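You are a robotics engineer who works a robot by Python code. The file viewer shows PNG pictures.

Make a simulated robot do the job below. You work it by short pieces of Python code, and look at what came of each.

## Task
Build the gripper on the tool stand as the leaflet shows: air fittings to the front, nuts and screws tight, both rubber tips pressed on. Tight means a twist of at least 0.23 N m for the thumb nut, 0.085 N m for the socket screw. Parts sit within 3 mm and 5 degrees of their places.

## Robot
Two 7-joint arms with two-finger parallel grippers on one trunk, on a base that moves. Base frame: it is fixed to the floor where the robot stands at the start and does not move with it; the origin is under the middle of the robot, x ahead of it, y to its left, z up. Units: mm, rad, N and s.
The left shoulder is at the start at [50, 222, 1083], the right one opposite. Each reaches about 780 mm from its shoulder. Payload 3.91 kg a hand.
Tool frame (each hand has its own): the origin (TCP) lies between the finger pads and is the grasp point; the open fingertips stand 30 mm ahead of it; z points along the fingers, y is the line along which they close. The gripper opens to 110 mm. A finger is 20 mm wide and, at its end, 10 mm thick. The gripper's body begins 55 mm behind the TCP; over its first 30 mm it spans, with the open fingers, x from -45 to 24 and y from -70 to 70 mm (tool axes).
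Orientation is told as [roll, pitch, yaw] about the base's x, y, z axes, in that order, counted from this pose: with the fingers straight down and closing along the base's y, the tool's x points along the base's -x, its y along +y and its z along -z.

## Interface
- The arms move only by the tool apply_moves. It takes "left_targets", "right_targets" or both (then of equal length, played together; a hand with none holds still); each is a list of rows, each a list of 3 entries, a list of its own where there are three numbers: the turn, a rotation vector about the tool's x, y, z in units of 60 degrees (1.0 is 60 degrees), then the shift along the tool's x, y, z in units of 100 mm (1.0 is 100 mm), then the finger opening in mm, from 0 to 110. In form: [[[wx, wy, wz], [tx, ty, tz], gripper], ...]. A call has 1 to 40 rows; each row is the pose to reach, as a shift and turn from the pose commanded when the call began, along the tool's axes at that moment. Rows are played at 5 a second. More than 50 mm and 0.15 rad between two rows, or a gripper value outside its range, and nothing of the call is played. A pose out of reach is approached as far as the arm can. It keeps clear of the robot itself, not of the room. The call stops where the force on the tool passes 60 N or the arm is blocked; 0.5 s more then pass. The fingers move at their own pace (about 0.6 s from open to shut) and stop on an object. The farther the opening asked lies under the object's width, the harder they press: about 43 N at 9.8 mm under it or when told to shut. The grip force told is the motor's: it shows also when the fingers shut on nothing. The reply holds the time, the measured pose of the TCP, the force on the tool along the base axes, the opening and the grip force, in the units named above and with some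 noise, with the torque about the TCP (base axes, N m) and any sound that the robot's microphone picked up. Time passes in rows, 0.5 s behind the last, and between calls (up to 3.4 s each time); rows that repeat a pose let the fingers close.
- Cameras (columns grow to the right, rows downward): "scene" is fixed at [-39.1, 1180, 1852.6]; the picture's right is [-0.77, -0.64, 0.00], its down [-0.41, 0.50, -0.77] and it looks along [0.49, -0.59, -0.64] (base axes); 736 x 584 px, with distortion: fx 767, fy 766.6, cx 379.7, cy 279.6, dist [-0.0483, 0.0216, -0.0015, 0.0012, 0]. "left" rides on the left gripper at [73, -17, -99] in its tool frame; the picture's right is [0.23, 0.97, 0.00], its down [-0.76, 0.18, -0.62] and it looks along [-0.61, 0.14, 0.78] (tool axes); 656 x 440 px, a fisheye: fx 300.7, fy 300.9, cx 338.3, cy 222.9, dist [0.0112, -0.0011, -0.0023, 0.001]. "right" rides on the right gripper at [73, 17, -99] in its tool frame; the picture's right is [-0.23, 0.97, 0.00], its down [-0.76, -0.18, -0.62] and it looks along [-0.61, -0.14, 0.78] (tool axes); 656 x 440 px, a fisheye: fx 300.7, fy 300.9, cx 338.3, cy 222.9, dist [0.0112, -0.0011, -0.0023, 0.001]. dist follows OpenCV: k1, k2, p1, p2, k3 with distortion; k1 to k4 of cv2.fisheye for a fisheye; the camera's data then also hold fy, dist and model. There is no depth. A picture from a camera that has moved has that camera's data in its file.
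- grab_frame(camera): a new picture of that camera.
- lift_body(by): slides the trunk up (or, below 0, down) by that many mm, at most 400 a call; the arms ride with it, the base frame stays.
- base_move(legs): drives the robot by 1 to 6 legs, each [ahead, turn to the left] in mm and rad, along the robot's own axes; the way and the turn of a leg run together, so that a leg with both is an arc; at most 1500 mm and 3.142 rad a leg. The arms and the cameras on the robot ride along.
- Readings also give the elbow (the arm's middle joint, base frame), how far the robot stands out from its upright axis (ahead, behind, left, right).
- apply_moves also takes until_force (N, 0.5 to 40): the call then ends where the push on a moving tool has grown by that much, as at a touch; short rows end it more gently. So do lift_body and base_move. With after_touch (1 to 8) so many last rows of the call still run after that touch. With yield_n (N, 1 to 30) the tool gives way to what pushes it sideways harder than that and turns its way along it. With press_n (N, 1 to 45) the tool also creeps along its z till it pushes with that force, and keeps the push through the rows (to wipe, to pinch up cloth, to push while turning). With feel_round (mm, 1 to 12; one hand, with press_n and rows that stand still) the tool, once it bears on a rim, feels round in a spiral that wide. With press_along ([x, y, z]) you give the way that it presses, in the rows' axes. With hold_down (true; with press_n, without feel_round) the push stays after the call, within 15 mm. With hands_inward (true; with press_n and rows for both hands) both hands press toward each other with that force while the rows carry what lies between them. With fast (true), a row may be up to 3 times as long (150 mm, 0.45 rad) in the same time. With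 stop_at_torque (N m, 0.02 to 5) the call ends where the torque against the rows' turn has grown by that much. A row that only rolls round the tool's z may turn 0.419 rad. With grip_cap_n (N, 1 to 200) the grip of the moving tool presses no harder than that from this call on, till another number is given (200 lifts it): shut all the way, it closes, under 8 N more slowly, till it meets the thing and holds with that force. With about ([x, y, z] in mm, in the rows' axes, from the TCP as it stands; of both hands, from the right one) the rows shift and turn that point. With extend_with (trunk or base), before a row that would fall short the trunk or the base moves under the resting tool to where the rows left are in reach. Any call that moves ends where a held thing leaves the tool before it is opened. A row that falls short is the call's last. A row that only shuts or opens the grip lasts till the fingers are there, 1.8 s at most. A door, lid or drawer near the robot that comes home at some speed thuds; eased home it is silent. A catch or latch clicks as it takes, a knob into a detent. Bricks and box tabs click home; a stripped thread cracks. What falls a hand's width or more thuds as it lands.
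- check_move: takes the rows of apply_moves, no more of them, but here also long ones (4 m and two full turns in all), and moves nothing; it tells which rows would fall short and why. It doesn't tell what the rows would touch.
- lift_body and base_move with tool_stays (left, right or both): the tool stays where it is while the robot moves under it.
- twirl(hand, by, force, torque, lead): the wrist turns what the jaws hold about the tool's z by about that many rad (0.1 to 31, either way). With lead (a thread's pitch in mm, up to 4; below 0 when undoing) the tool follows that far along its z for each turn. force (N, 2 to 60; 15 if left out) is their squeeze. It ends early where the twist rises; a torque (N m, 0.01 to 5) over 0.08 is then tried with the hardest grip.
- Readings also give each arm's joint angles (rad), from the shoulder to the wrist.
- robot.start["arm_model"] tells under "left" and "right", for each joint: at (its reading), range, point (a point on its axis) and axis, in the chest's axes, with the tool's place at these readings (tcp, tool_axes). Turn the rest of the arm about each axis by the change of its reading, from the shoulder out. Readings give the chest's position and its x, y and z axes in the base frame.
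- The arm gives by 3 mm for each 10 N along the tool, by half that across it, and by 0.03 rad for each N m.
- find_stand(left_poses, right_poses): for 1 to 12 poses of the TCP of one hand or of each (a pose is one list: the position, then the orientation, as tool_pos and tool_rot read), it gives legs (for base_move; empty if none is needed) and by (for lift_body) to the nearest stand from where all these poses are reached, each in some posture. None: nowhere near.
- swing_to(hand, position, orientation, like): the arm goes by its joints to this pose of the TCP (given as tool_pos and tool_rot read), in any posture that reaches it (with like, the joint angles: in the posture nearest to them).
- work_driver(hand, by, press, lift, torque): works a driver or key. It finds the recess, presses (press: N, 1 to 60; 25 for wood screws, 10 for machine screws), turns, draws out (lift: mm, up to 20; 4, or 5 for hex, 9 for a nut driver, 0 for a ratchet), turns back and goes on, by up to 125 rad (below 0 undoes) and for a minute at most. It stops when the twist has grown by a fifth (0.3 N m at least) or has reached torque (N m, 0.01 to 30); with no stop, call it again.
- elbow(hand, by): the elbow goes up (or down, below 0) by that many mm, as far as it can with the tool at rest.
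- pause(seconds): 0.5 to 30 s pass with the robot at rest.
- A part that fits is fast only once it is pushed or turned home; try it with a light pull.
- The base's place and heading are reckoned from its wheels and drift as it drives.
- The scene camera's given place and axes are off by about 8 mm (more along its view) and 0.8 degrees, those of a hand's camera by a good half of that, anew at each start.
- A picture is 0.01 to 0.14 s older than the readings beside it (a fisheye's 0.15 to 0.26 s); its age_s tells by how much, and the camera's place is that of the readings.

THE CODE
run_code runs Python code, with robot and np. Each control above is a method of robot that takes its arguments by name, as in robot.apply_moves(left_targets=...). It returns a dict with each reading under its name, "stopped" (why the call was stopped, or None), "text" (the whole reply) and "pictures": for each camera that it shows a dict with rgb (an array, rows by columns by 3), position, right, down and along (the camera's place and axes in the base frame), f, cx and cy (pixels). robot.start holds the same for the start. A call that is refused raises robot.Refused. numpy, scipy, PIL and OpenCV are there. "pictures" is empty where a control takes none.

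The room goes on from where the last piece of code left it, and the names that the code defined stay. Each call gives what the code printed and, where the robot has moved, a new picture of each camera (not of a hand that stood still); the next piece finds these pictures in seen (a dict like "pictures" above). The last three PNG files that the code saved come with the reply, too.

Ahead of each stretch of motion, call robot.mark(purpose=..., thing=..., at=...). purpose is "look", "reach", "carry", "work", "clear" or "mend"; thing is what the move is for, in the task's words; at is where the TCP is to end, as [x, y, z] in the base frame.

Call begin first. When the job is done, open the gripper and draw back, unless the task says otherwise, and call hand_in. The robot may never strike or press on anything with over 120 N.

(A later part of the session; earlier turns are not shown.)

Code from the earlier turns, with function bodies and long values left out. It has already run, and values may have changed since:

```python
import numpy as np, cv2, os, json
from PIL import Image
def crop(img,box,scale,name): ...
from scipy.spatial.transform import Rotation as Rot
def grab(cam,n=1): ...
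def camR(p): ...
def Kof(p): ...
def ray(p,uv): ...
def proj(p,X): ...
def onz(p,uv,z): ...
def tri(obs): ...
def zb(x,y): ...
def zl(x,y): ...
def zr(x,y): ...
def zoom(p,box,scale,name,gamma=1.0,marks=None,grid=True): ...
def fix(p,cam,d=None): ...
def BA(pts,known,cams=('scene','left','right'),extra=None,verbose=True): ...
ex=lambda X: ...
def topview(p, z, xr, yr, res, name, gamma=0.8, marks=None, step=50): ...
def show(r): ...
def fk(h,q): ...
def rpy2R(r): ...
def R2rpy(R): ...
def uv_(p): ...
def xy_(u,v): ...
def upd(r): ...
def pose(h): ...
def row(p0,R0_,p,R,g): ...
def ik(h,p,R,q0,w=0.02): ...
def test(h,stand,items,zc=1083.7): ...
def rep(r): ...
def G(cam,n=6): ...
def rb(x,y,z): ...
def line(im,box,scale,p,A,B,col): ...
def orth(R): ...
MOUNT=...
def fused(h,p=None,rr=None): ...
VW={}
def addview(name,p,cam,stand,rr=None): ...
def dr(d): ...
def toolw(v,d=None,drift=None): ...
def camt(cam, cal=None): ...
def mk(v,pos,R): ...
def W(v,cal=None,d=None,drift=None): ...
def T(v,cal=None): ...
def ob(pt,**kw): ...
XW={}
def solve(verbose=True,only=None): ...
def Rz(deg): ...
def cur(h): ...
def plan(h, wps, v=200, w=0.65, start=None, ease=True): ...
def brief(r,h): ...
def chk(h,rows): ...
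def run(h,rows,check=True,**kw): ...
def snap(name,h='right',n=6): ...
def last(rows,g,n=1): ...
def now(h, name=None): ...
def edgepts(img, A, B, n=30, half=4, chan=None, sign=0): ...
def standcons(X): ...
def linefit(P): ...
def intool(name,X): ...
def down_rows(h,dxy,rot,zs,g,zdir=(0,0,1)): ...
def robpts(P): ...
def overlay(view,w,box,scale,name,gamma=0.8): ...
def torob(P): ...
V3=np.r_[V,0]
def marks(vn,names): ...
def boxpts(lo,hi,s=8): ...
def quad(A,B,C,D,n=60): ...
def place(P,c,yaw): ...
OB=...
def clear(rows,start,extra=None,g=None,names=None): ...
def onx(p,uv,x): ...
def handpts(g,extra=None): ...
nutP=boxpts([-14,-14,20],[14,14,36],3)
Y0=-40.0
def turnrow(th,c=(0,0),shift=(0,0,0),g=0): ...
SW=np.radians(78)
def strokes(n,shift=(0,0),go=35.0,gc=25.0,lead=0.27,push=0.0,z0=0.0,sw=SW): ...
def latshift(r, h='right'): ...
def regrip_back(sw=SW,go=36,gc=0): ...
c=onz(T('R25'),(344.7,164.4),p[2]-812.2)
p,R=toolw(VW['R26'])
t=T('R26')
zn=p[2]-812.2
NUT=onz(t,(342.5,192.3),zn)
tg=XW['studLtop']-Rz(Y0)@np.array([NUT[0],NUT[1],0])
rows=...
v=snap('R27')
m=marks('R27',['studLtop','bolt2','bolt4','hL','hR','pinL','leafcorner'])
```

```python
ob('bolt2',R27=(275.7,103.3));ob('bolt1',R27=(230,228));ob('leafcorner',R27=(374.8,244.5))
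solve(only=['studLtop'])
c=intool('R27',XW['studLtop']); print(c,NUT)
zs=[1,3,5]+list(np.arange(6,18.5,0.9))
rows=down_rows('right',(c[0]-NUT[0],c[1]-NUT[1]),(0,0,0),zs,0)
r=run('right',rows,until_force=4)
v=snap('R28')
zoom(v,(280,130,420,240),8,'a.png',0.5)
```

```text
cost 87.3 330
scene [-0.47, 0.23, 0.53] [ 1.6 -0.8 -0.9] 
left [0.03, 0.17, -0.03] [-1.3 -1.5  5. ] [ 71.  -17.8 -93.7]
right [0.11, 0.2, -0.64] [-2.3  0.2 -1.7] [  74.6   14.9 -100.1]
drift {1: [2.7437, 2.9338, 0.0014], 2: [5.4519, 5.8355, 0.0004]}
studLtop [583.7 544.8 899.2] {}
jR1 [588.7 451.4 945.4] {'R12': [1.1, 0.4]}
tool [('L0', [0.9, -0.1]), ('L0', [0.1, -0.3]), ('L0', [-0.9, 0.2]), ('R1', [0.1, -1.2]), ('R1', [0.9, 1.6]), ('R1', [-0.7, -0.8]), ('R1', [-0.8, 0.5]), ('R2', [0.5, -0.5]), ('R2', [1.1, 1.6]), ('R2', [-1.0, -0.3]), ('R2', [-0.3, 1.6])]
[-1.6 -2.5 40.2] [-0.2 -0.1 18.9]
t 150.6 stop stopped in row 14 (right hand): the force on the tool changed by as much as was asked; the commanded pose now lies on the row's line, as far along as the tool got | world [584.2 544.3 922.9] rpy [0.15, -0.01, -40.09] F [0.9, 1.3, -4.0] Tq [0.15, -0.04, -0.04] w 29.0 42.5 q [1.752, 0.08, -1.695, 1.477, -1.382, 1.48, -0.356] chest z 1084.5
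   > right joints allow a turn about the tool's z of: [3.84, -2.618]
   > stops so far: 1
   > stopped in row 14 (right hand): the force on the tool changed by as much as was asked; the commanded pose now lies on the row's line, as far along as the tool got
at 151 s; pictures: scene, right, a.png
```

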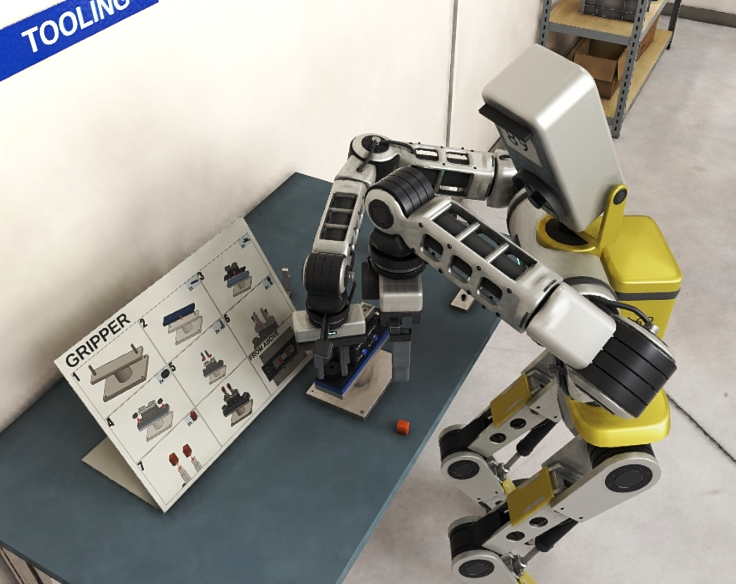

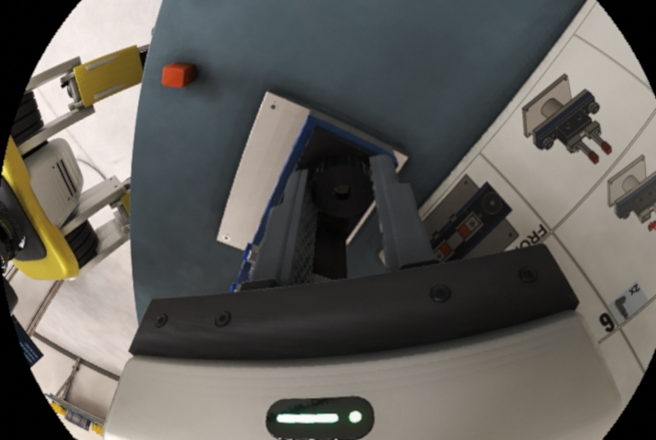

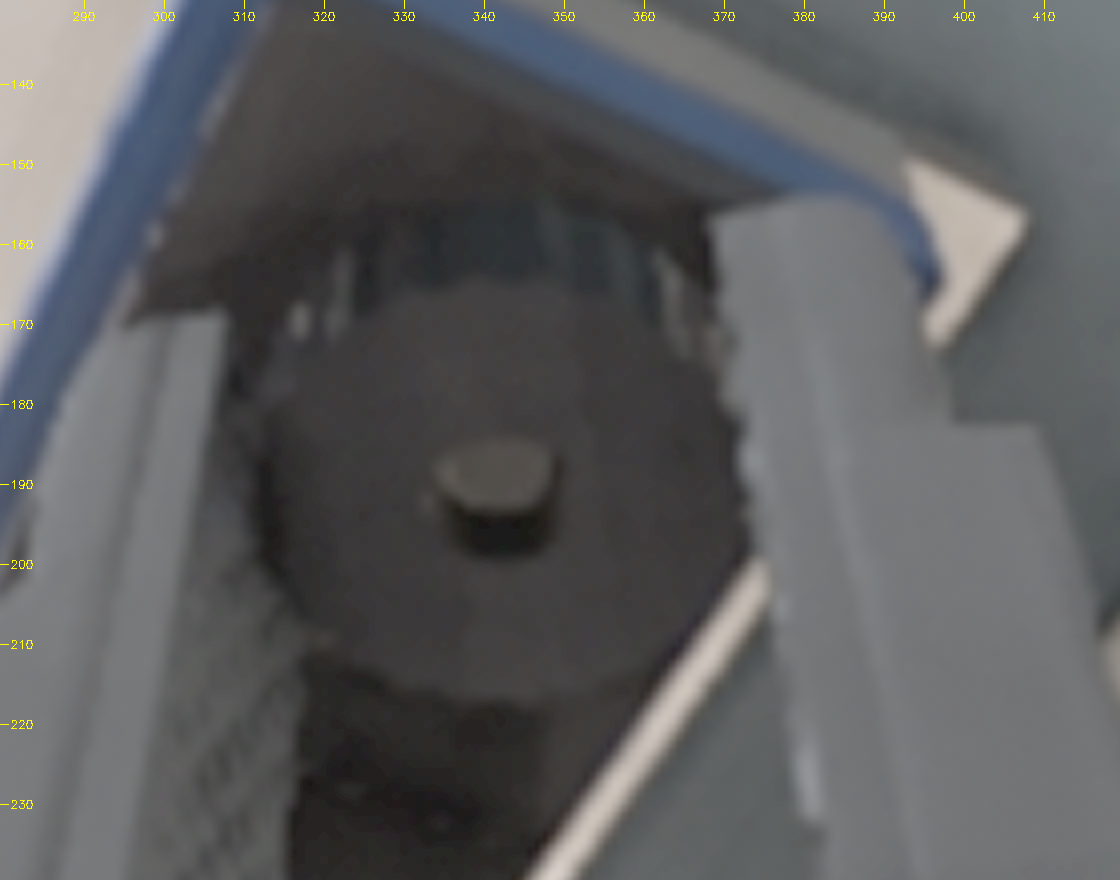

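```python
robot.mark(purpose='work',thing='thumb nut',at=[XW['studLtop'][0],XW['studLtop'][1],917])
rows=[turnrow(SW*f,shift=(0,0,1.1+0.3*f)) for f in(0.2,0.45,0.7,0.9,1,1)]
r=run('right',rows,check=False,stop_at_torque=0.25)
for i in range(5):
    if r['stopped'] or r['right_wrist_torque'][2]>0.12: break
    f=latshift(r); sy=float(np.clip(f[1]*0.12,-0.5,0.5)); sx=float(np.clip(f[0]*0.12,-0.4,0.4))
    rows=strokes(3,shift=(sx,sy),go=36,gc=24.5,lead=0.27,push=0)
    r=run('right',rows,check=False,stop_at_torque=0.2)
v=snap('R29')
zoom(v,(280,130,420,240),8,'a.png',0.5)
```

```text
t 152.0 stop None | world [583.9 543.7 923.3] rpy [-0.27, 0.21, -118.08] F [-1.4, 3.4, -0.1] Tq [-0.03, 0.04, 0.03] w 29.0 43.3 q [1.805, 0.075, -1.759, 1.482, -1.321, 1.421, 0.995] chest z 1084.5
   > right joints allow a turn about the tool's z of: [2.094, -4.014]
   > stops so far: 1
t 161.6 stop None | world [583.4 543.2 923.2] rpy [-0.23, -0.05, -117.84] F [-1.5, -1.2, 0.2] Tq [0.01, -0.02, -0.01] w 29.1 19.3 q [1.819, 0.072, -1.766, 1.477, -1.304, 1.421, 0.986] chest z 1080.7
   > right joints allow a turn about the tool's z of: [2.094, -4.014]
   > stops so far: 1
t 171.6 stop None | world [583.  543.8 922.3] rpy [-0.23, -0.18, -118.16] F [-0.8, -0.2, -0.2] Tq [0.02, 0.03, 0.03] w 28.8 18.9 q [1.798, 0.072, -1.758, 1.473, -1.321, 1.426, 0.993] chest z 1084.9
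   > right joints allow a turn about the tool's z of: [2.094, -4.014]
   > stops so far: 1
t 180.8 stop None | world [582.7 543.6 921.1] rpy [-0.13, -0.02, -117.98] F [0.7, 0.3, 2.9] Tq [-0.03, -0.01, 0.02] w 28.4 18.4 q [1.792, 0.072, -1.758, 1.477, -1.33, 1.424, 0.995] chest z 1086.3
   > right joints allow a turn about the tool's z of: [2.094, -4.014]
   > stops so far: 1
t 190.1 stop None | world [582.9 542.8 919.5] rpy [-0.09, -0.12, -118.26] F [-2.2, -1.0, 0.3] Tq [0.0, 0.0, 0.05] w 27.3 12.6 q [1.787, 0.073, -1.747, 1.475, -1.335, 1.435, 0.998] chest z 1082.7
   > right joints allow a turn about the tool's z of: [2.094, -4.014]
   > stops so far: 1
t 199.7 stop None | world [583.  543.1 918.9] rpy [-0.17, 0.0, -118.3] F [-0.2, 0.5, 0.3] Tq [-0.01, -0.02, 0.02] w 27.3 13.2 q [1.784, 0.075, -1.745, 1.478, -1.34, 1.433, 1.002] chest z 1082.7
   > right joints allow a turn about the tool's z of: [2.094, -4.014]
   > stops so far: 1
at 200 s; pictures: scene, right, a.png
```

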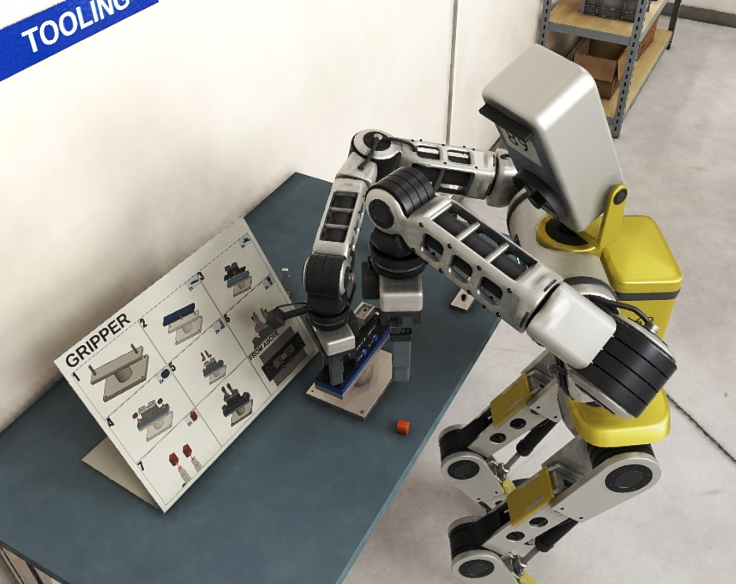

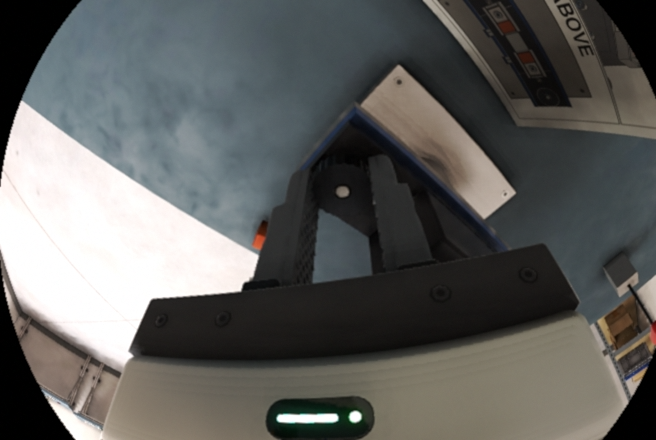

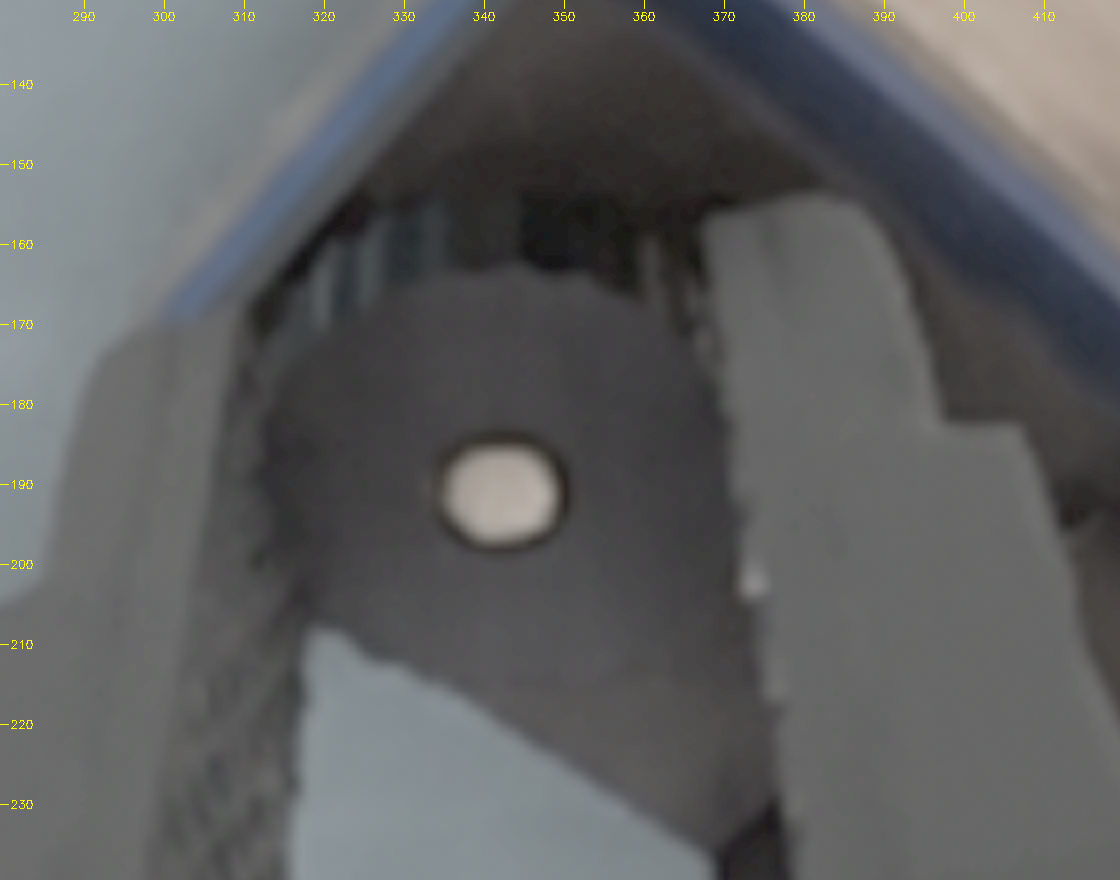

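```python
rows=strokes(3,go=36,gc=24,lead=0.2,push=0)
r=run('right',rows,check=False,stop_at_torque=0.2)
for i in range(4):
    if r['stopped']: break
    r=run('right',regrip_back(gc=17)[:-1],check=False)
    rows=[turnrow(SW*k/10,shift=(0,0,0.015*k),g=17) for k in range(1,11)]
    r=run('right',rows,check=False,stop_at_torque=0.22)
    if r['right_wrist_torque'][2]>0.17: break
v=snap('R30')
zoom(v,(280,130,420,240),8,'a.png',0.5)
```

```text
t 209.0 stop None | world [583.  543.4 918.5] rpy [-0.19, -0.09, -117.89] F [-1.8, -1.0, 0.7] Tq [0.04, -0.02, 0.07] w 27.3 13.9 q [1.791, 0.073, -1.756, 1.478, -1.332, 1.426, 0.993] chest z 1083.6
   > right joints allow a turn about the tool's z of: [2.094, -4.014]
   > stops so far: 1
t 211.2 stop None | world [584.5 544.6 918.6] rpy [-0.0, -0.02, -39.95] F [1.4, 2.3, -0.2] Tq [0.02, 0.0, 0.01] w 28.2 42.8 q [1.724, 0.082, -1.674, 1.475, -1.41, 1.497, -0.356] chest z 1083.6
   > left_mean force: [0.08, -0.05, 0.02]
   > right_mean force: [0.36, 1.2, 0.03]
   > right joints allow a turn about the tool's z of: [3.84, -2.618]
   > stops so far: 1
t 213.9 stop stopped in row 6 (right hand): the torque grew by the amount asked; the commanded pose is now the measured one | world [584.  544.2 918.8] rpy [0.03, 0.01, -75.84] F [1.4, -0.4, 0.0] Tq [-0.01, -0.05, -0.1] w 28.4 42.6 q [1.744, 0.079, -1.696, 1.477, -1.389, 1.478, 0.271] chest z 1083.6
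   > right joints allow a turn about the tool's z of: [2.793, -3.142]
   > stops so far: 1
   > stopped in row 6 (right hand): the torque grew by the amount asked; the commanded pose is now the measured one
at 214 s; pictures: scene, right, a.png
```

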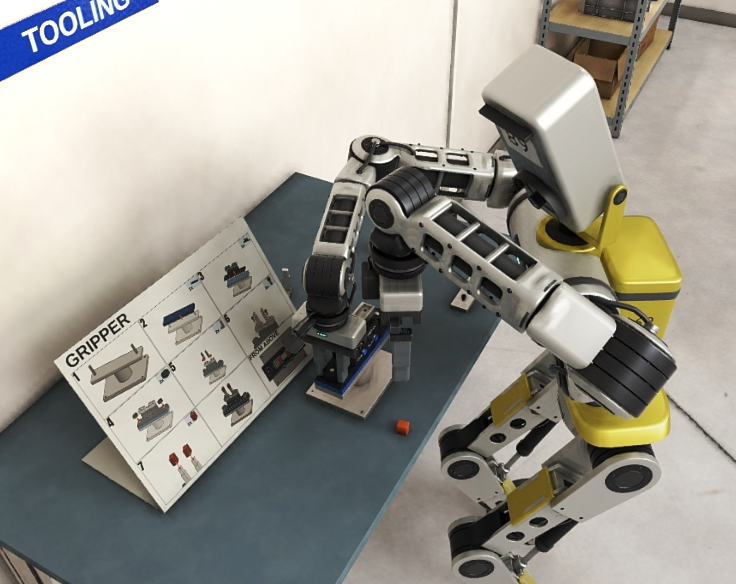

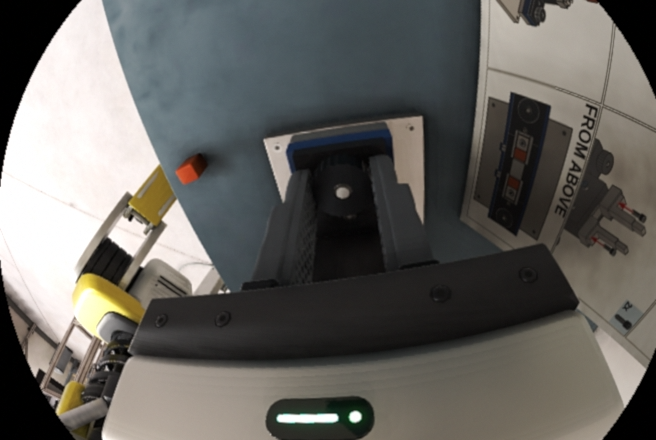

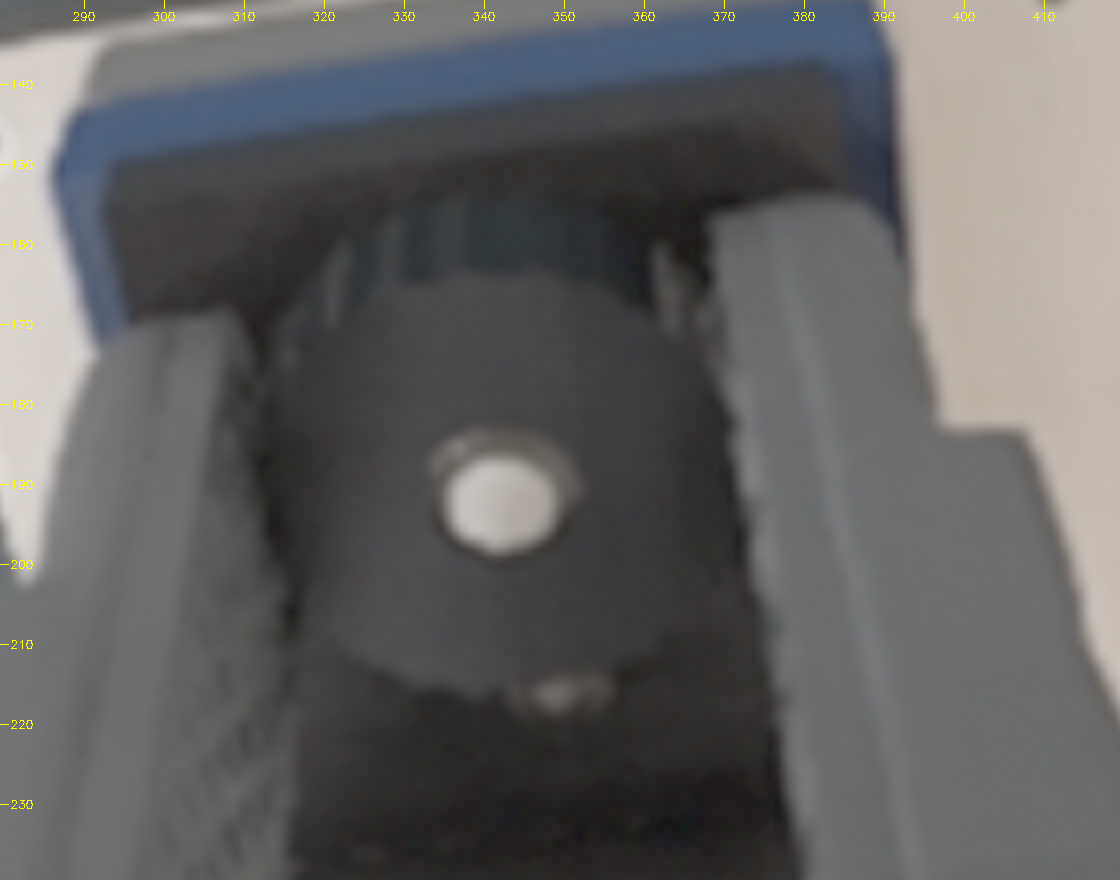

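```python
va=snap('R31',n=10)
r=run('right',[turnrow(0.03*k,g=0) for k in range(1,7)],check=False)
for i in range(3):
    tq=r['right_wrist_torque'][2]
    if tq>=0.34: break
    a=min(0.2,(0.38-tq)/0.7); n_=int(np.ceil(a/0.03))
    r=run('right',[turnrow(a*k/n_) for k in range(1,n_+1)],check=False)
vb=snap('R32',n=10)
A=zoom(va,(305,150,385,225),9,None,0.45);B=zoom(vb,(305,150,385,225),9,None,0.45)
Image.fromarray(np.hstack([A,B])).save('a.png')
```

```text
t 215.4 stop None | world [584.  544.1 918.7] rpy [0.01, 0.02, -85.6] F [0.0, 0.1, 0.2] Tq [0.01, 0.01, 0.27] w 28.4 43.1 q [1.749, 0.079, -1.703, 1.477, -1.382, 1.473, 0.44] chest z 1083.6
   > right joints allow a turn about the tool's z of: [2.618, -3.316]
   > stops so far: 1
t 216.8 stop None | world [584.1 544.2 918.6] rpy [0.05, 0.01, -94.66] F [-0.2, 0.7, 0.1] Tq [-0.01, -0.01, 0.3] w 28.4 42.5 q [1.754, 0.079, -1.71, 1.477, -1.377, 1.466, 0.595] chest z 1083.6
   > right joints allow a turn about the tool's z of: [2.443, -3.491]
   > stops so far: 1
t 218.3 stop None | world [584.9 544.  918.8] rpy [0.06, 0.01, -101.19] F [0.2, -0.5, -0.2] Tq [-0.02, -0.02, 0.18] w 28.4 43.4 q [1.759, 0.077, -1.716, 1.478, -1.372, 1.463, 0.71] chest z 1083.6
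   > right joints allow a turn about the tool's z of: [2.793, -3.665]
   > stops so far: 1
t 220.0 stop None | world [584.5 544.1 918.8] rpy [0.04, -0.03, -112.2] F [0.2, -0.4, -3.8] Tq [0.05, 0.02, 0.39] w 28.4 42.9 q [1.766, 0.075, -1.724, 1.478, -1.363, 1.456, 0.902] chest z 1083.6
   > right joints allow a turn about the tool's z of: [2.094, -3.84]
   > stops so far: 1
at 220 s; pictures: scene, right, a.png
```

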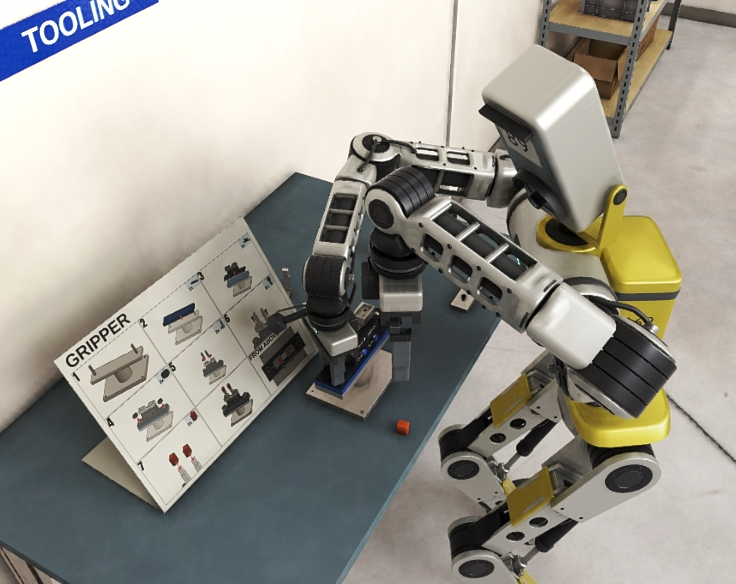

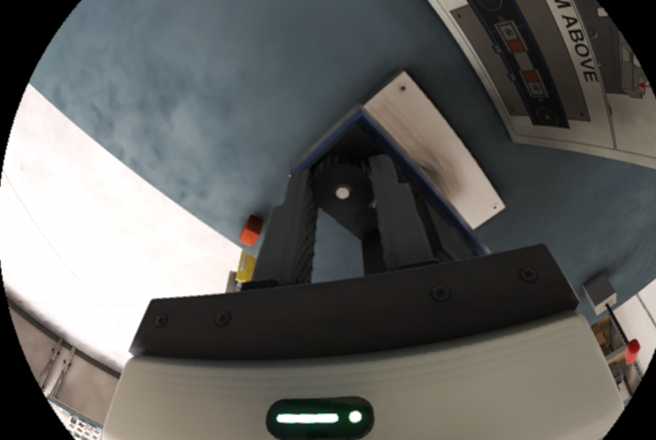

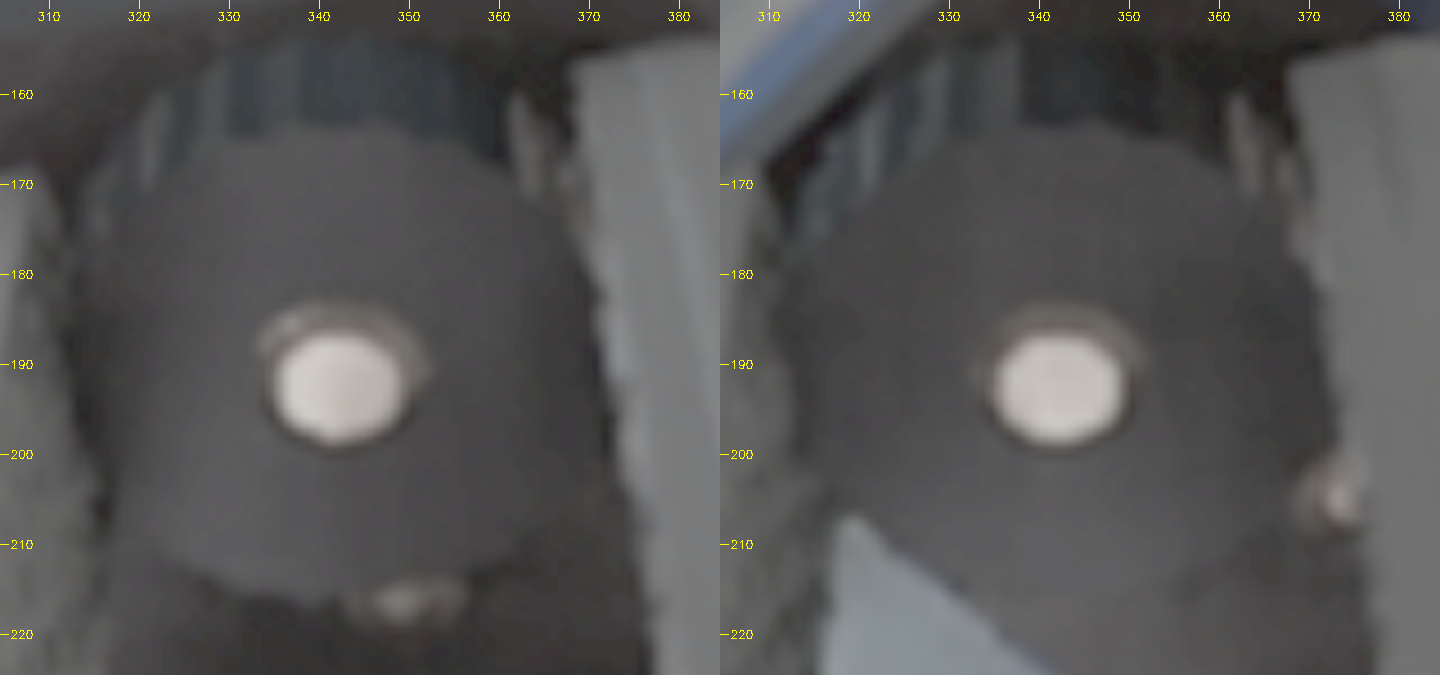

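```python
def loc(P,o,ang):
    a=np.radians(ang); d=np.array(P)-o; return np.array([d[0]*np.cos(a)+d[1]*np.sin(a),-d[0]*np.sin(a)+d[1]*np.cos(a),P[2]])
for f in('f1','f2'):
    d=XW[f+'hole']-XW[f+'top']; print(f,XW[f+'top'],XW[f+'hole'],np.degrees(np.arctan2(d[1],d[0])),np.hypot(*d[:2]))
w9=W('R9');w8=W('R8')
a2=183.0;o=XW['f2top']
print('f2 foot',[loc(onz(w9,uv,806.9),o,a2) for uv in[(543.7,130),(564.3,134.5),(553.5,164.5),(534.3,162)]])
print('f2 foot R8',[loc(onz(w8,uv,806.9),o,a2) for uv in[(460.8,89.5),(475.5,92),(472.5,109.5),(458,108.5)]])
print('f2 top',[loc(onz(w9,uv,859.8),o,a2) for uv in[(587,218),(602,218.5),(595.5,232),(580.5,231.8)]])
for z in(842,845,848): print('f2 shoulder',z,[loc(onz(w9,uv,z),o,a2) for uv in[(566,194.5),(586.3,196.3),(559.3,211)]])
a1=127;o=XW['f1top']
print('f1 top',[loc(onz(w9,uv,859.8),o,a1) for uv in[(571,57),(586.5,50.5),(592.3,83),(577,89.5)]])
print('f1 foot',[loc(onz(w9,uv,806.9),o,a1) for uv in[(544,16.5),(513.5,27.5),(496.5,34)]],[loc(onz(w8,uv,806.9),o,a1) for uv in[(453.5,29.5),(460.5,45),(435.5,38)]])
for z in(842,845,848): print('f1 shoulder',z,[loc(onz(w9,uv,z),o,a1) for uv in[(538,43.5),(557.3,36.5),(547.5,82)]])
zoom(VW['R24'],(300,35,450,205),7,'a.png',0.7,marks('R24',['hR','jR1','jR2','jR3','jR4']))
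```

```text
f1 [869.8 370.5 859.9] [860.4 383.3 807.4] 126.34051336914143 15.864747997456584
f2 [932.5 415.7 859.9] [916.4 415.  807.4] -177.58725658500998 16.119413959678592
f2 foot [array([ 24.8,   7.8, 806.9]), array([ 24.7,  -8.8, 806.9]), array([  4.6,  -8.6, 806.9]), array([  4.5,   7.1, 806.9])]
f2 foot R8 [array([ 25.7,   8.4, 806.9]), array([ 25.3,  -8.5, 806.9]), array([  5.9,  -8.9, 806.9]), array([  4.9,   7.8, 806.9])]
f2 top [array([  4. ,   6.2, 859.8]), array([  4.2,  -5.8, 859.8]), array([ -4.2,  -6.6, 859.8]), array([ -4.2,   5.5, 859.8])]
f2 shoulder 842 [array([  5. ,   8.1, 842. ]), array([  5.1,  -8. , 842. ]), array([ -5.2,   7.4, 842. ])]
f2 shoulder 845 [array([  6.7,  11.4, 845. ]), array([  6.9,  -4.3, 845. ]), array([ -3.1,  10.7, 845. ])]
f2 shoulder 848 [array([  8.5,  14.7, 848. ]), array([  8.6,  -0.5, 848. ]), array([ -1.1,  14.1, 848. ])]
f1 top [array([ -3.3,   5.8, 859.8]), array([  4.4,   5.7, 859.8]), array([  4.1,  -6.5, 859.8]), array([ -3.8,  -6.2, 859.8])]
f1 foot [array([ 25.7,   6.9, 806.9]), array([  6. ,   7.6, 806.9]), array([ -4.2,   8. , 806.9])] [array([ 25.7,   7.6, 806.9]), array([ 25.2,  -9.3, 806.9]), array([  5.3,   7.8, 806.9])]
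f1 shoulder 842 [array([ -4.3,   8. , 842. ]), array([  5.7,   7.6, 842. ]), array([ -5.1,  -8. , 842. ])]
f1 shoulder 845 [array([ -6.1,   9.1, 845. ]), array([  3.6,   8.7, 845. ]), array([ -6.9,  -6.5, 845. ])]
f1 shoulder 848 [array([ -7.9,  10.2, 848. ]), array([  1.5,   9.8, 848. ]), array([ -8.7,  -4.9, 848. ])]
R24 {'hR': [363.8, 147.3], 'jR1': [324.9, 55.2], 'jR2': [432.1, 70.8], 'jR3': [400.9, 198.7], 'jR4': [311.4, 189.7]}
at 220 s; pictures: a.png
```

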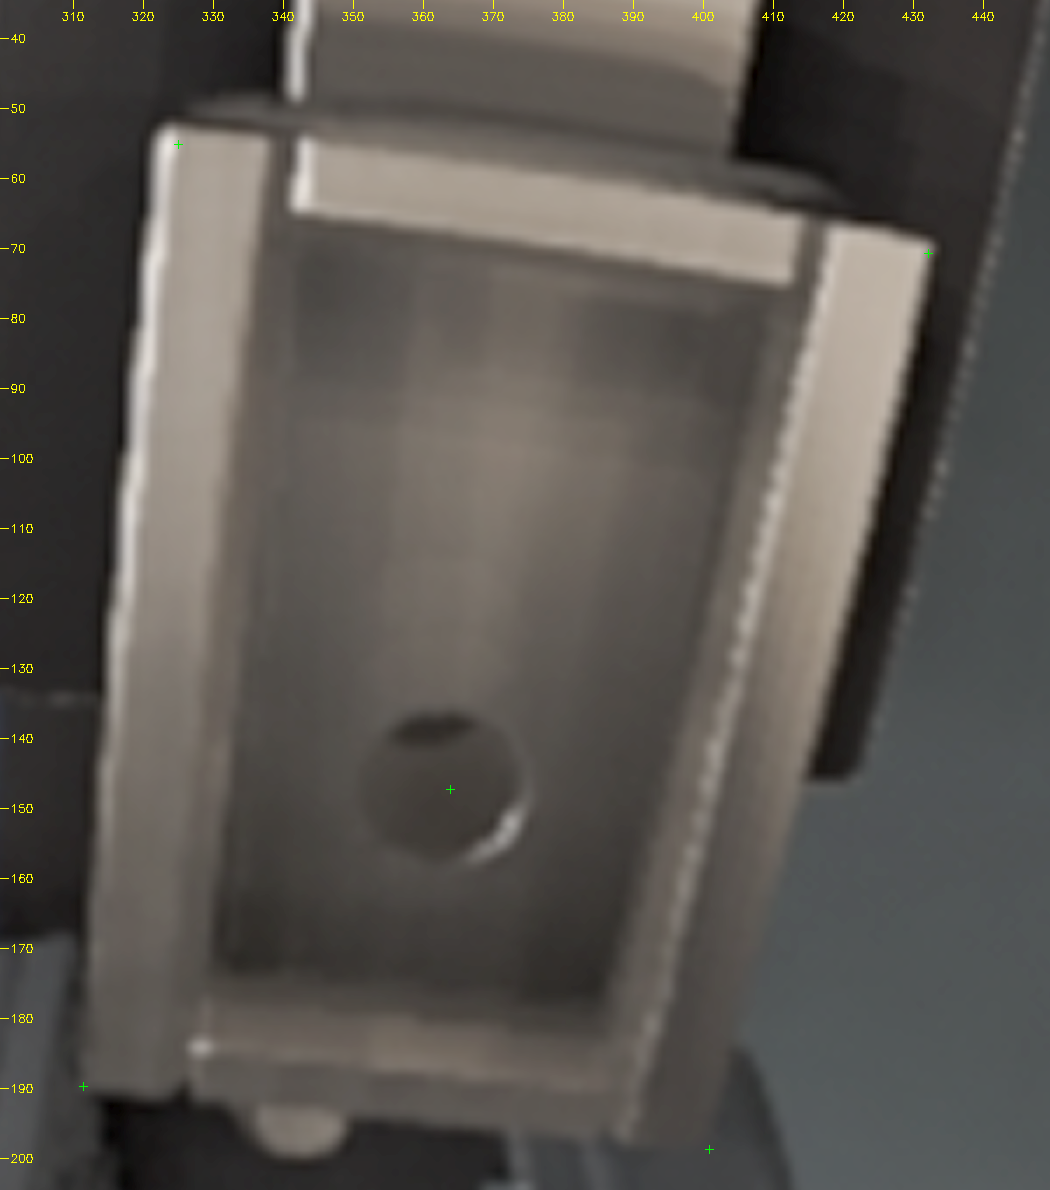

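```python
ob('hR',R24=(362.7,146.8));ob('jR1',R24=(321.7,52.3));ob('jR2',R24=(433.2,68.8));ob('jR3',R24=(401,198.5));ob('jR4',R24=(311,191));ob('bolt1',R24=(272.5,110))
solve(only=['hL','hR','jR1','jR2','jR3','jR4'])
robot.mark(purpose='clear',thing='thumb nut',at=[583,552,990])
p,R=cur('right')
rows=[[[0,0,0],[0,0,0],40]]+plan('right',[(p+3*V3+[0,0,25],Rz(-110),40),(p+4*V3+[0,0,72],Rz(-100),40)],v=170,start=(p,R))
for q in rows: q[2]=40
clear(rows,(p,R),names=['body'])
r=run('right',rows)
p,R=cur('right'); f1=XW['f1top'].copy(); f1[2]=845; y1=125.5-180
rows=plan('right',[([660,440,1005],Rz(-82),40),([800,335,965],Rz(-60),38),(f1+[-5,-6,70],Rz(y1),38),(f1+[0,0,42],Rz(y1),38)],v=200,start=(p,R))
clear(rows,(p,R)); print(chk('right',rows))
```

```text
cost 93.9 342
scene [-0.47, 0.22, 0.54] [ 1.7 -1.  -0.8] 
left [0.02, 0.17, -0.02] [-1.3 -1.6  5. ] [ 71.1 -17.8 -93.7]
right [0.11, 0.2, -0.64] [-2.3  0.2 -1.7] [  74.6   14.9 -100.1]
drift {1: [2.8054, 2.9294, 0.0014], 2: [5.5735, 5.8014, 0.0004]}
hL [592.4 502.6 943. ] {}
hR [605.7 430.1 943. ] {}
jR1 [588.4 451.7 946.2] {'R15': [-0.3, -1.3]}
jR2 [614.6 456.6 945.1] {}
jR3 [620.9 419.8 946.7] {'R12': [-0.6, -1.1]}
jR4 [595.3 415.6 948.1] {'R15': [0.2, 1.0]}
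tool [('L0', [1.0, -0.1]), ('L0', [0.1, -0.3]), ('L0', [-0.9, 0.2]), ('R1', [0.1, -1.2]), ('R1', [0.8, 1.6]), ('R1', [-0.7, -0.8]), ('R1', [-0.9, 0.5]), ('R2', [0.4, -0.5]), ('R2', [1.1, 1.6]), ('R2', [-1.1, -0.3]), ('R2', [-0.3, 1.7])]
clearance 4 {'body': (5, 0)}
t 222.0 stop None | world [583.7 546.6 990.6] rpy [-0.16, 0.21, -101.08] F [0.3, -0.1, 0.1] Tq [0.0, -0.01, -0.02] w 40.1 0.0 q [1.864, 0.07, -1.616, 1.414, -1.279, 1.588, 0.674] chest z 1083.6
   > right joints allow a turn about the tool's z of: [2.967, -3.665]
   > stops so far: 1
clearance 12 {'leaflet': (11, 9), 'key': (111, 8), 'f1': (5, 11), 'f2': (35, 11), 'stand': (65, 0), 'body': (19, 0)}
every row is in reach
at 222 s; pictures: scene, right
```

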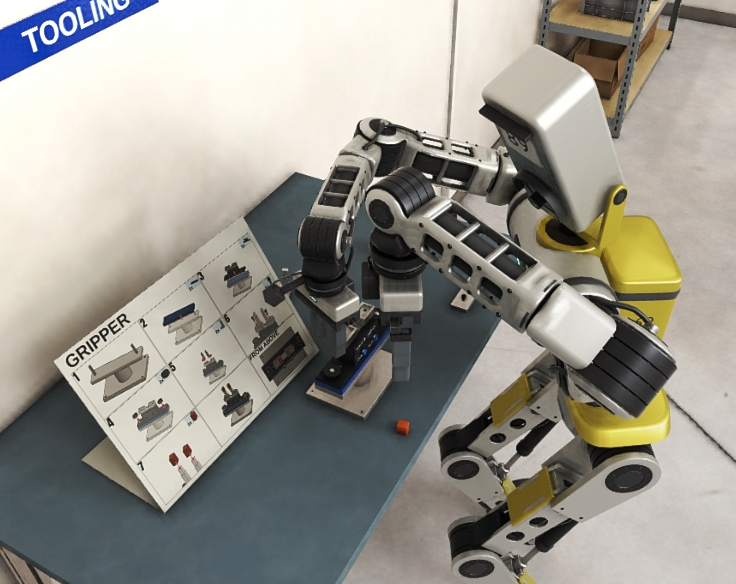

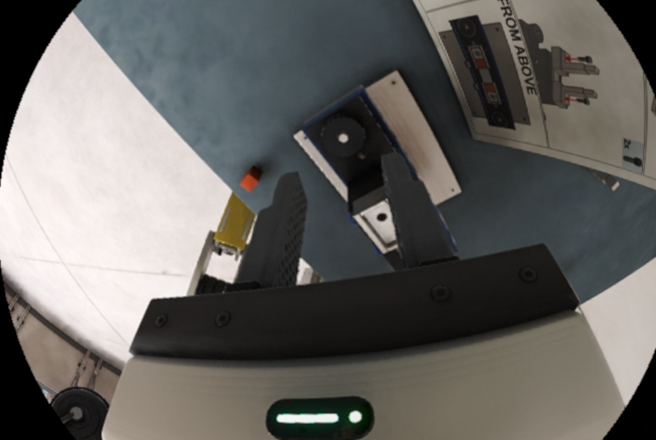

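```python
v=snap('R33')
_cam=(boxpts([-17,-17,-34],[17,17,2],4))@MOUNT['right'][1]+MOUNT['right'][0]
_strut=np.concatenate([boxpts([-8,-8,-8],[8,8,8],4)+q for q in np.linspace([82,19,-118],[35,8,-150],8)])
def handpts(g,extra=None):
    P=[boxpts([-45,-70,-110],[28,70,-55]),_cam,_strut,boxpts([-42,-42,-235],[42,42,-110],12),
       boxpts([-10,g/2,-42],[10,g/2+14.5,2],2),boxpts([-10,-g/2-14.5,-42],[10,-g/2,2],2),boxpts([-10,g/2,2],[10,g/2+10,30.5],2),boxpts([-10,-g/2-10,2],[10,-g/2,30.5],2),
       boxpts([-13,g/2,-55],[13,g/2+17,-42],3),boxpts([-13,-g/2-17,-55],[13,-g/2,-42],3)]
    if extra is not None: P.append(extra)
    return np.concatenate(P)
FING=np.r_[boxpts([-5,-8,0],[25,8,10],2),boxpts([-5,-8,10],[5,8,45],2),boxpts([-4,-6,45],[4,6,63],2)]
OB['f1']=place(FING+[0,0,797],XW['f1top'],125.5);OB['f2']=place(FING+[0,0,797],XW['f2top'],181.7)
def Rt_(yaw,tilt): return Rz(yaw)@Rot.from_euler('y',tilt,degrees=True).as_matrix()
for tilt in(0,15,22):
    Rg=Rt_(y1,tilt); cpt=np.r_[XW['f1top'][:2],824]; g=cpt-Rg@[0,0,20]
    rows=plan('right',[([660,440,1005],Rt_(-82,tilt*.3),40),([800,320,965],Rt_(-60,tilt*.8),38),(g+[0,-6,72],Rg,38),(g+[0,0,45],Rg,38),(g,Rg,38)],v=200,start=(p,R))
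    print(tilt,g,Rg[:,2].round(2).tolist()); clear(rows,(p,R)); print(chk('right',rows))
S2=G('scene'); pp,RR=cur('right')
im=zoom(S2,(255,200,385,350),7,'a.png',0.7,proj(W('S0'),(np.array([[a,b,c] for a in(-17,17) for b in(-17,17) for c in(-34,2)])@MOUNT['right'][1]+MOUNT['right'][0])@RR.T+pp))
```

```text
0 [869.9 370.5 844. ] [0.0, 0.0, -1.0]
clearance 14 {'leaflet': (5, 10), 'key': (106, 8), 'f1': (11, 12), 'f2': (24, 13), 'stand': (64, 0), 'body': (19, 0)}
every row is in reach
15 [872.9 366.3 843.3] [-0.15, 0.21, -0.97]
clearance 14 {'leaflet': (31, 13), 'key': (90, 8), 'f1': (11, 11), 'f2': (24, 13), 'stand': (65, 0), 'body': (19, 0)}
every row is in reach
22 [874.3 364.4 842.5] [-0.22, 0.3, -0.93]
clearance 14 {'leaflet': (49, 12), 'key': (83, 8), 'f1': (11, 11), 'f2': (24, 13), 'stand': (65, 0), 'body': (19, 0)}
every row is in reach
at 222 s; pictures: scene, a.png
```

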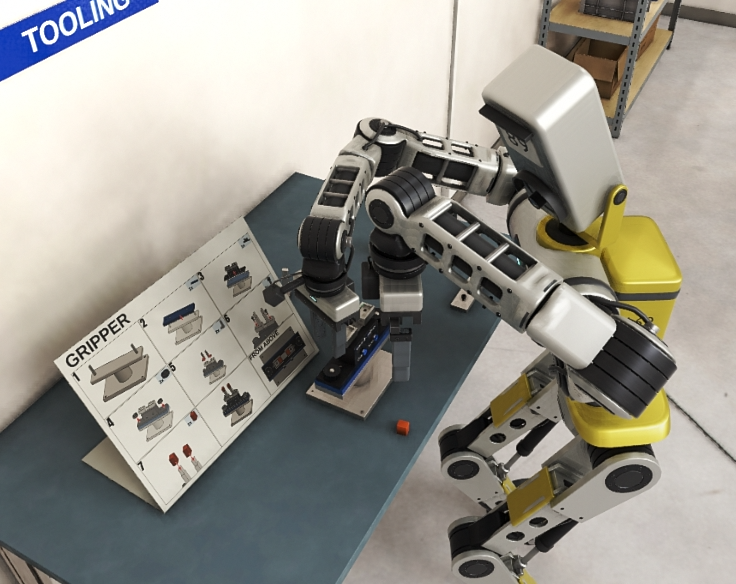

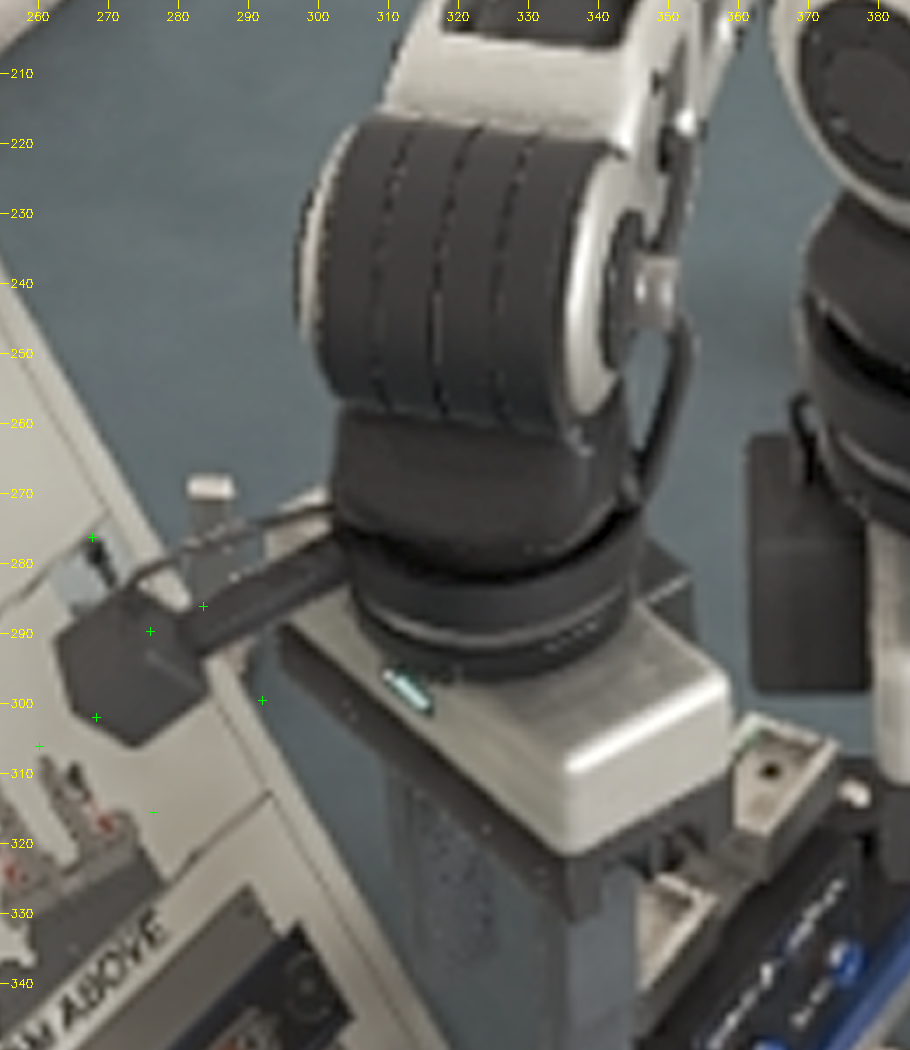

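```python
TILT=15; Rg=Rt_(y1,TILT); cpt=np.r_[XW['f1top'][:2],824]; g=cpt-Rg@[0,0,20]
rows=plan('right',[([660,440,1005],Rt_(-82,5),40),([800,320,965],Rt_(-60,12),38),(g+[0,-6,72],Rg,38),(g+[0,0,40],Rg,38)],v=200,start=(p,R))
robot.mark(purpose='reach',thing='gripper finger',at=g.tolist())
r=run('right',rows)
v=snap('R34')
def fingpts(o,ang,z0): 
    return place(np.array([[25,8,10],[25,-8,10],[16,0,10],[5,8,45],[5,-8,45],[4,6,63],[4,-6,63],[-4,6,63],[-4,-6,63]])+[0,0,z0],o,ang)
zoom(v,(280,120,420,260),8,'a.png',0.6,proj(W('R34'),fingpts(XW['f1top'],125.5,797)))
```

```text
t 225.1 stop None | world [874.5 369.3 886.1] rpy [-0.1, 14.87, -54.24] F [0.6, 0.6, 0.1] Tq [0.01, -0.01, 0.01] w 38.3 0.0 q [1.527, 0.869, -1.552, 1.358, -1.374, 1.412, -1.016] chest z 1084.4
   > right joints allow a turn about the tool's z of: [4.014, -1.92]
   > stops so far: 1
at 225 s; pictures: scene, right, a.png
```

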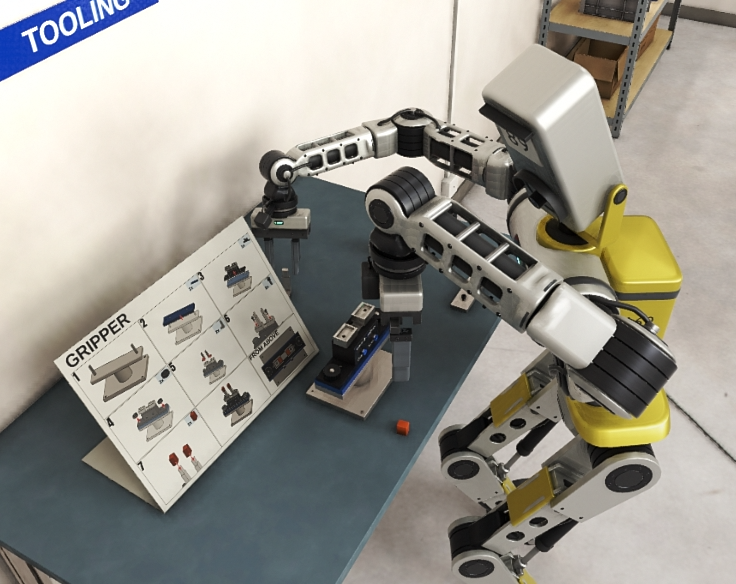

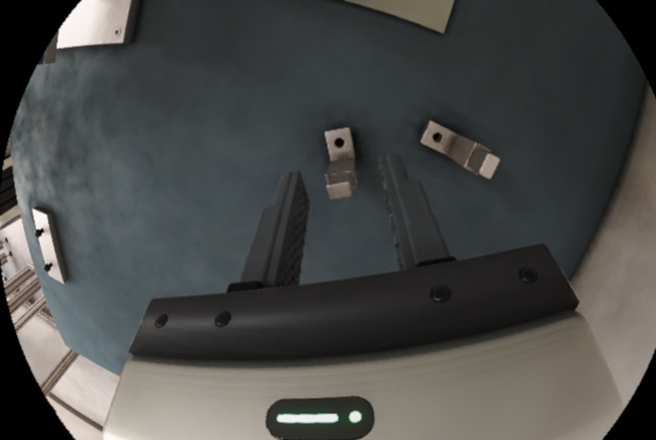

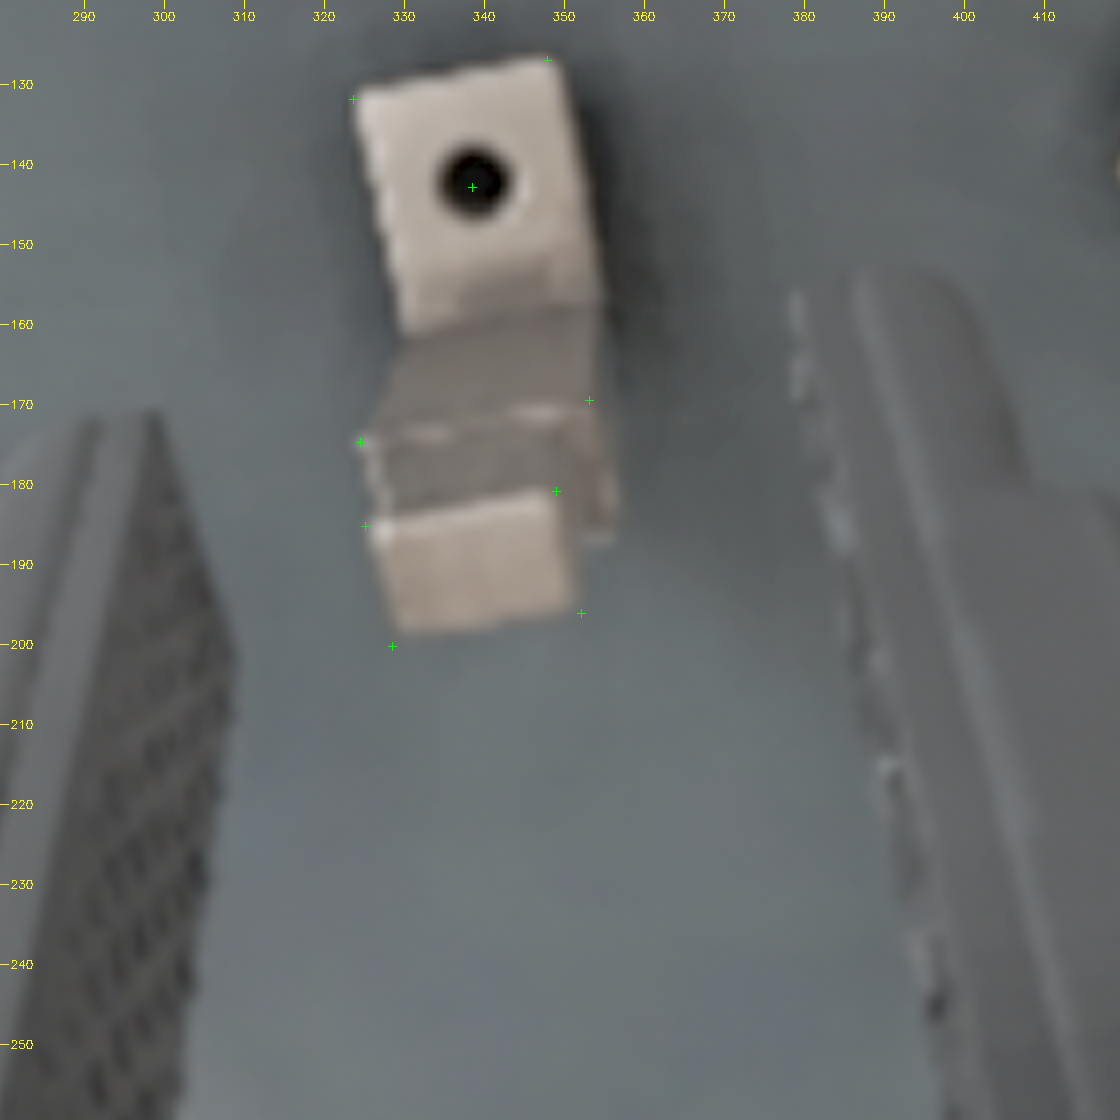

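```python
zoom(v,(410,110,510,190),10,'b.png',0.6,proj(W('R34'),fingpts(XW['f2top'],181.7,797)))
ob('f1hole',R34=(339,142.2));ob('f1top',R34=(338.7,190.2))
solve(only=['f1top','f1hole'])
p,R=toolw(VW['R34']); cpt=np.r_[XW['f1top'][:2],824]; g=cpt-Rg@[0,0,20]
rows=plan('right',[(g,Rg,32)],v=70,start=(p,R)); rows+=last(rows,32)+last(rows,0)
r=run('right',rows)
v=snap('R35')
zoom(v,(280,130,420,280),8,'a.png',0.6,proj(W('R35'),fingpts(XW['f1top'],125.5,797)))
```

```text
cost 94.9 346
scene [-0.47, 0.22, 0.54] [ 1.7 -0.9 -0.9] 
left [0.03, 0.18, -0.03] [-1.3 -1.6  5. ] [ 71.1 -17.9 -93.7]
right [0.11, 0.2, -0.64] [-2.3  0.2 -1.7] [  74.6   14.9 -100.1]
drift {1: [2.7642, 2.9609, 0.0014], 2: [5.5277, 5.8024, 0.0004]}
f1top [869.8 370.5 860. ] {}
f1hole [860.6 383.5 807.3] {}
jR1 [588.4 451.7 946.3] {'R15': [-0.3, -1.3]}
jR3 [620.8 419.8 946.7] {'R12': [-0.6, -1.1]}
jR4 [595.2 415.7 948.2] {'R15': [0.2, 1.0]}
tool [('L0', [1.0, -0.1]), ('L0', [0.1, -0.3]), ('L0', [-0.9, 0.2]), ('R1', [0.1, -1.2]), ('R1', [0.8, 1.5]), ('R1', [-0.7, -0.9]), ('R1', [-0.9, 0.5]), ('R2', [0.4, -0.6]), ('R2', [1.1, 1.6]), ('R2', [-1.1, -0.3]), ('R2', [-0.3, 1.6])]
t 226.9 stop None | world [872.  366.1 842.5] rpy [0.31, 14.91, -54.17] F [-0.6, 0.2, 1.3] Tq [0.0, -0.01, -0.01] w 14.9 42.9 q [1.452, 0.873, -1.59, 1.363, -1.401, 1.304, -1.035] chest z 1087.3
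   > left_mean force: [0.04, 0.05, 0.04]
   > right_mean force: [0.11, -0.14, 0.0]
   > right joints allow a turn about the tool's z of: [4.014, -1.92]
   > stops so far: 1
at 227 s; pictures: scene, right, b.png, a.png
```

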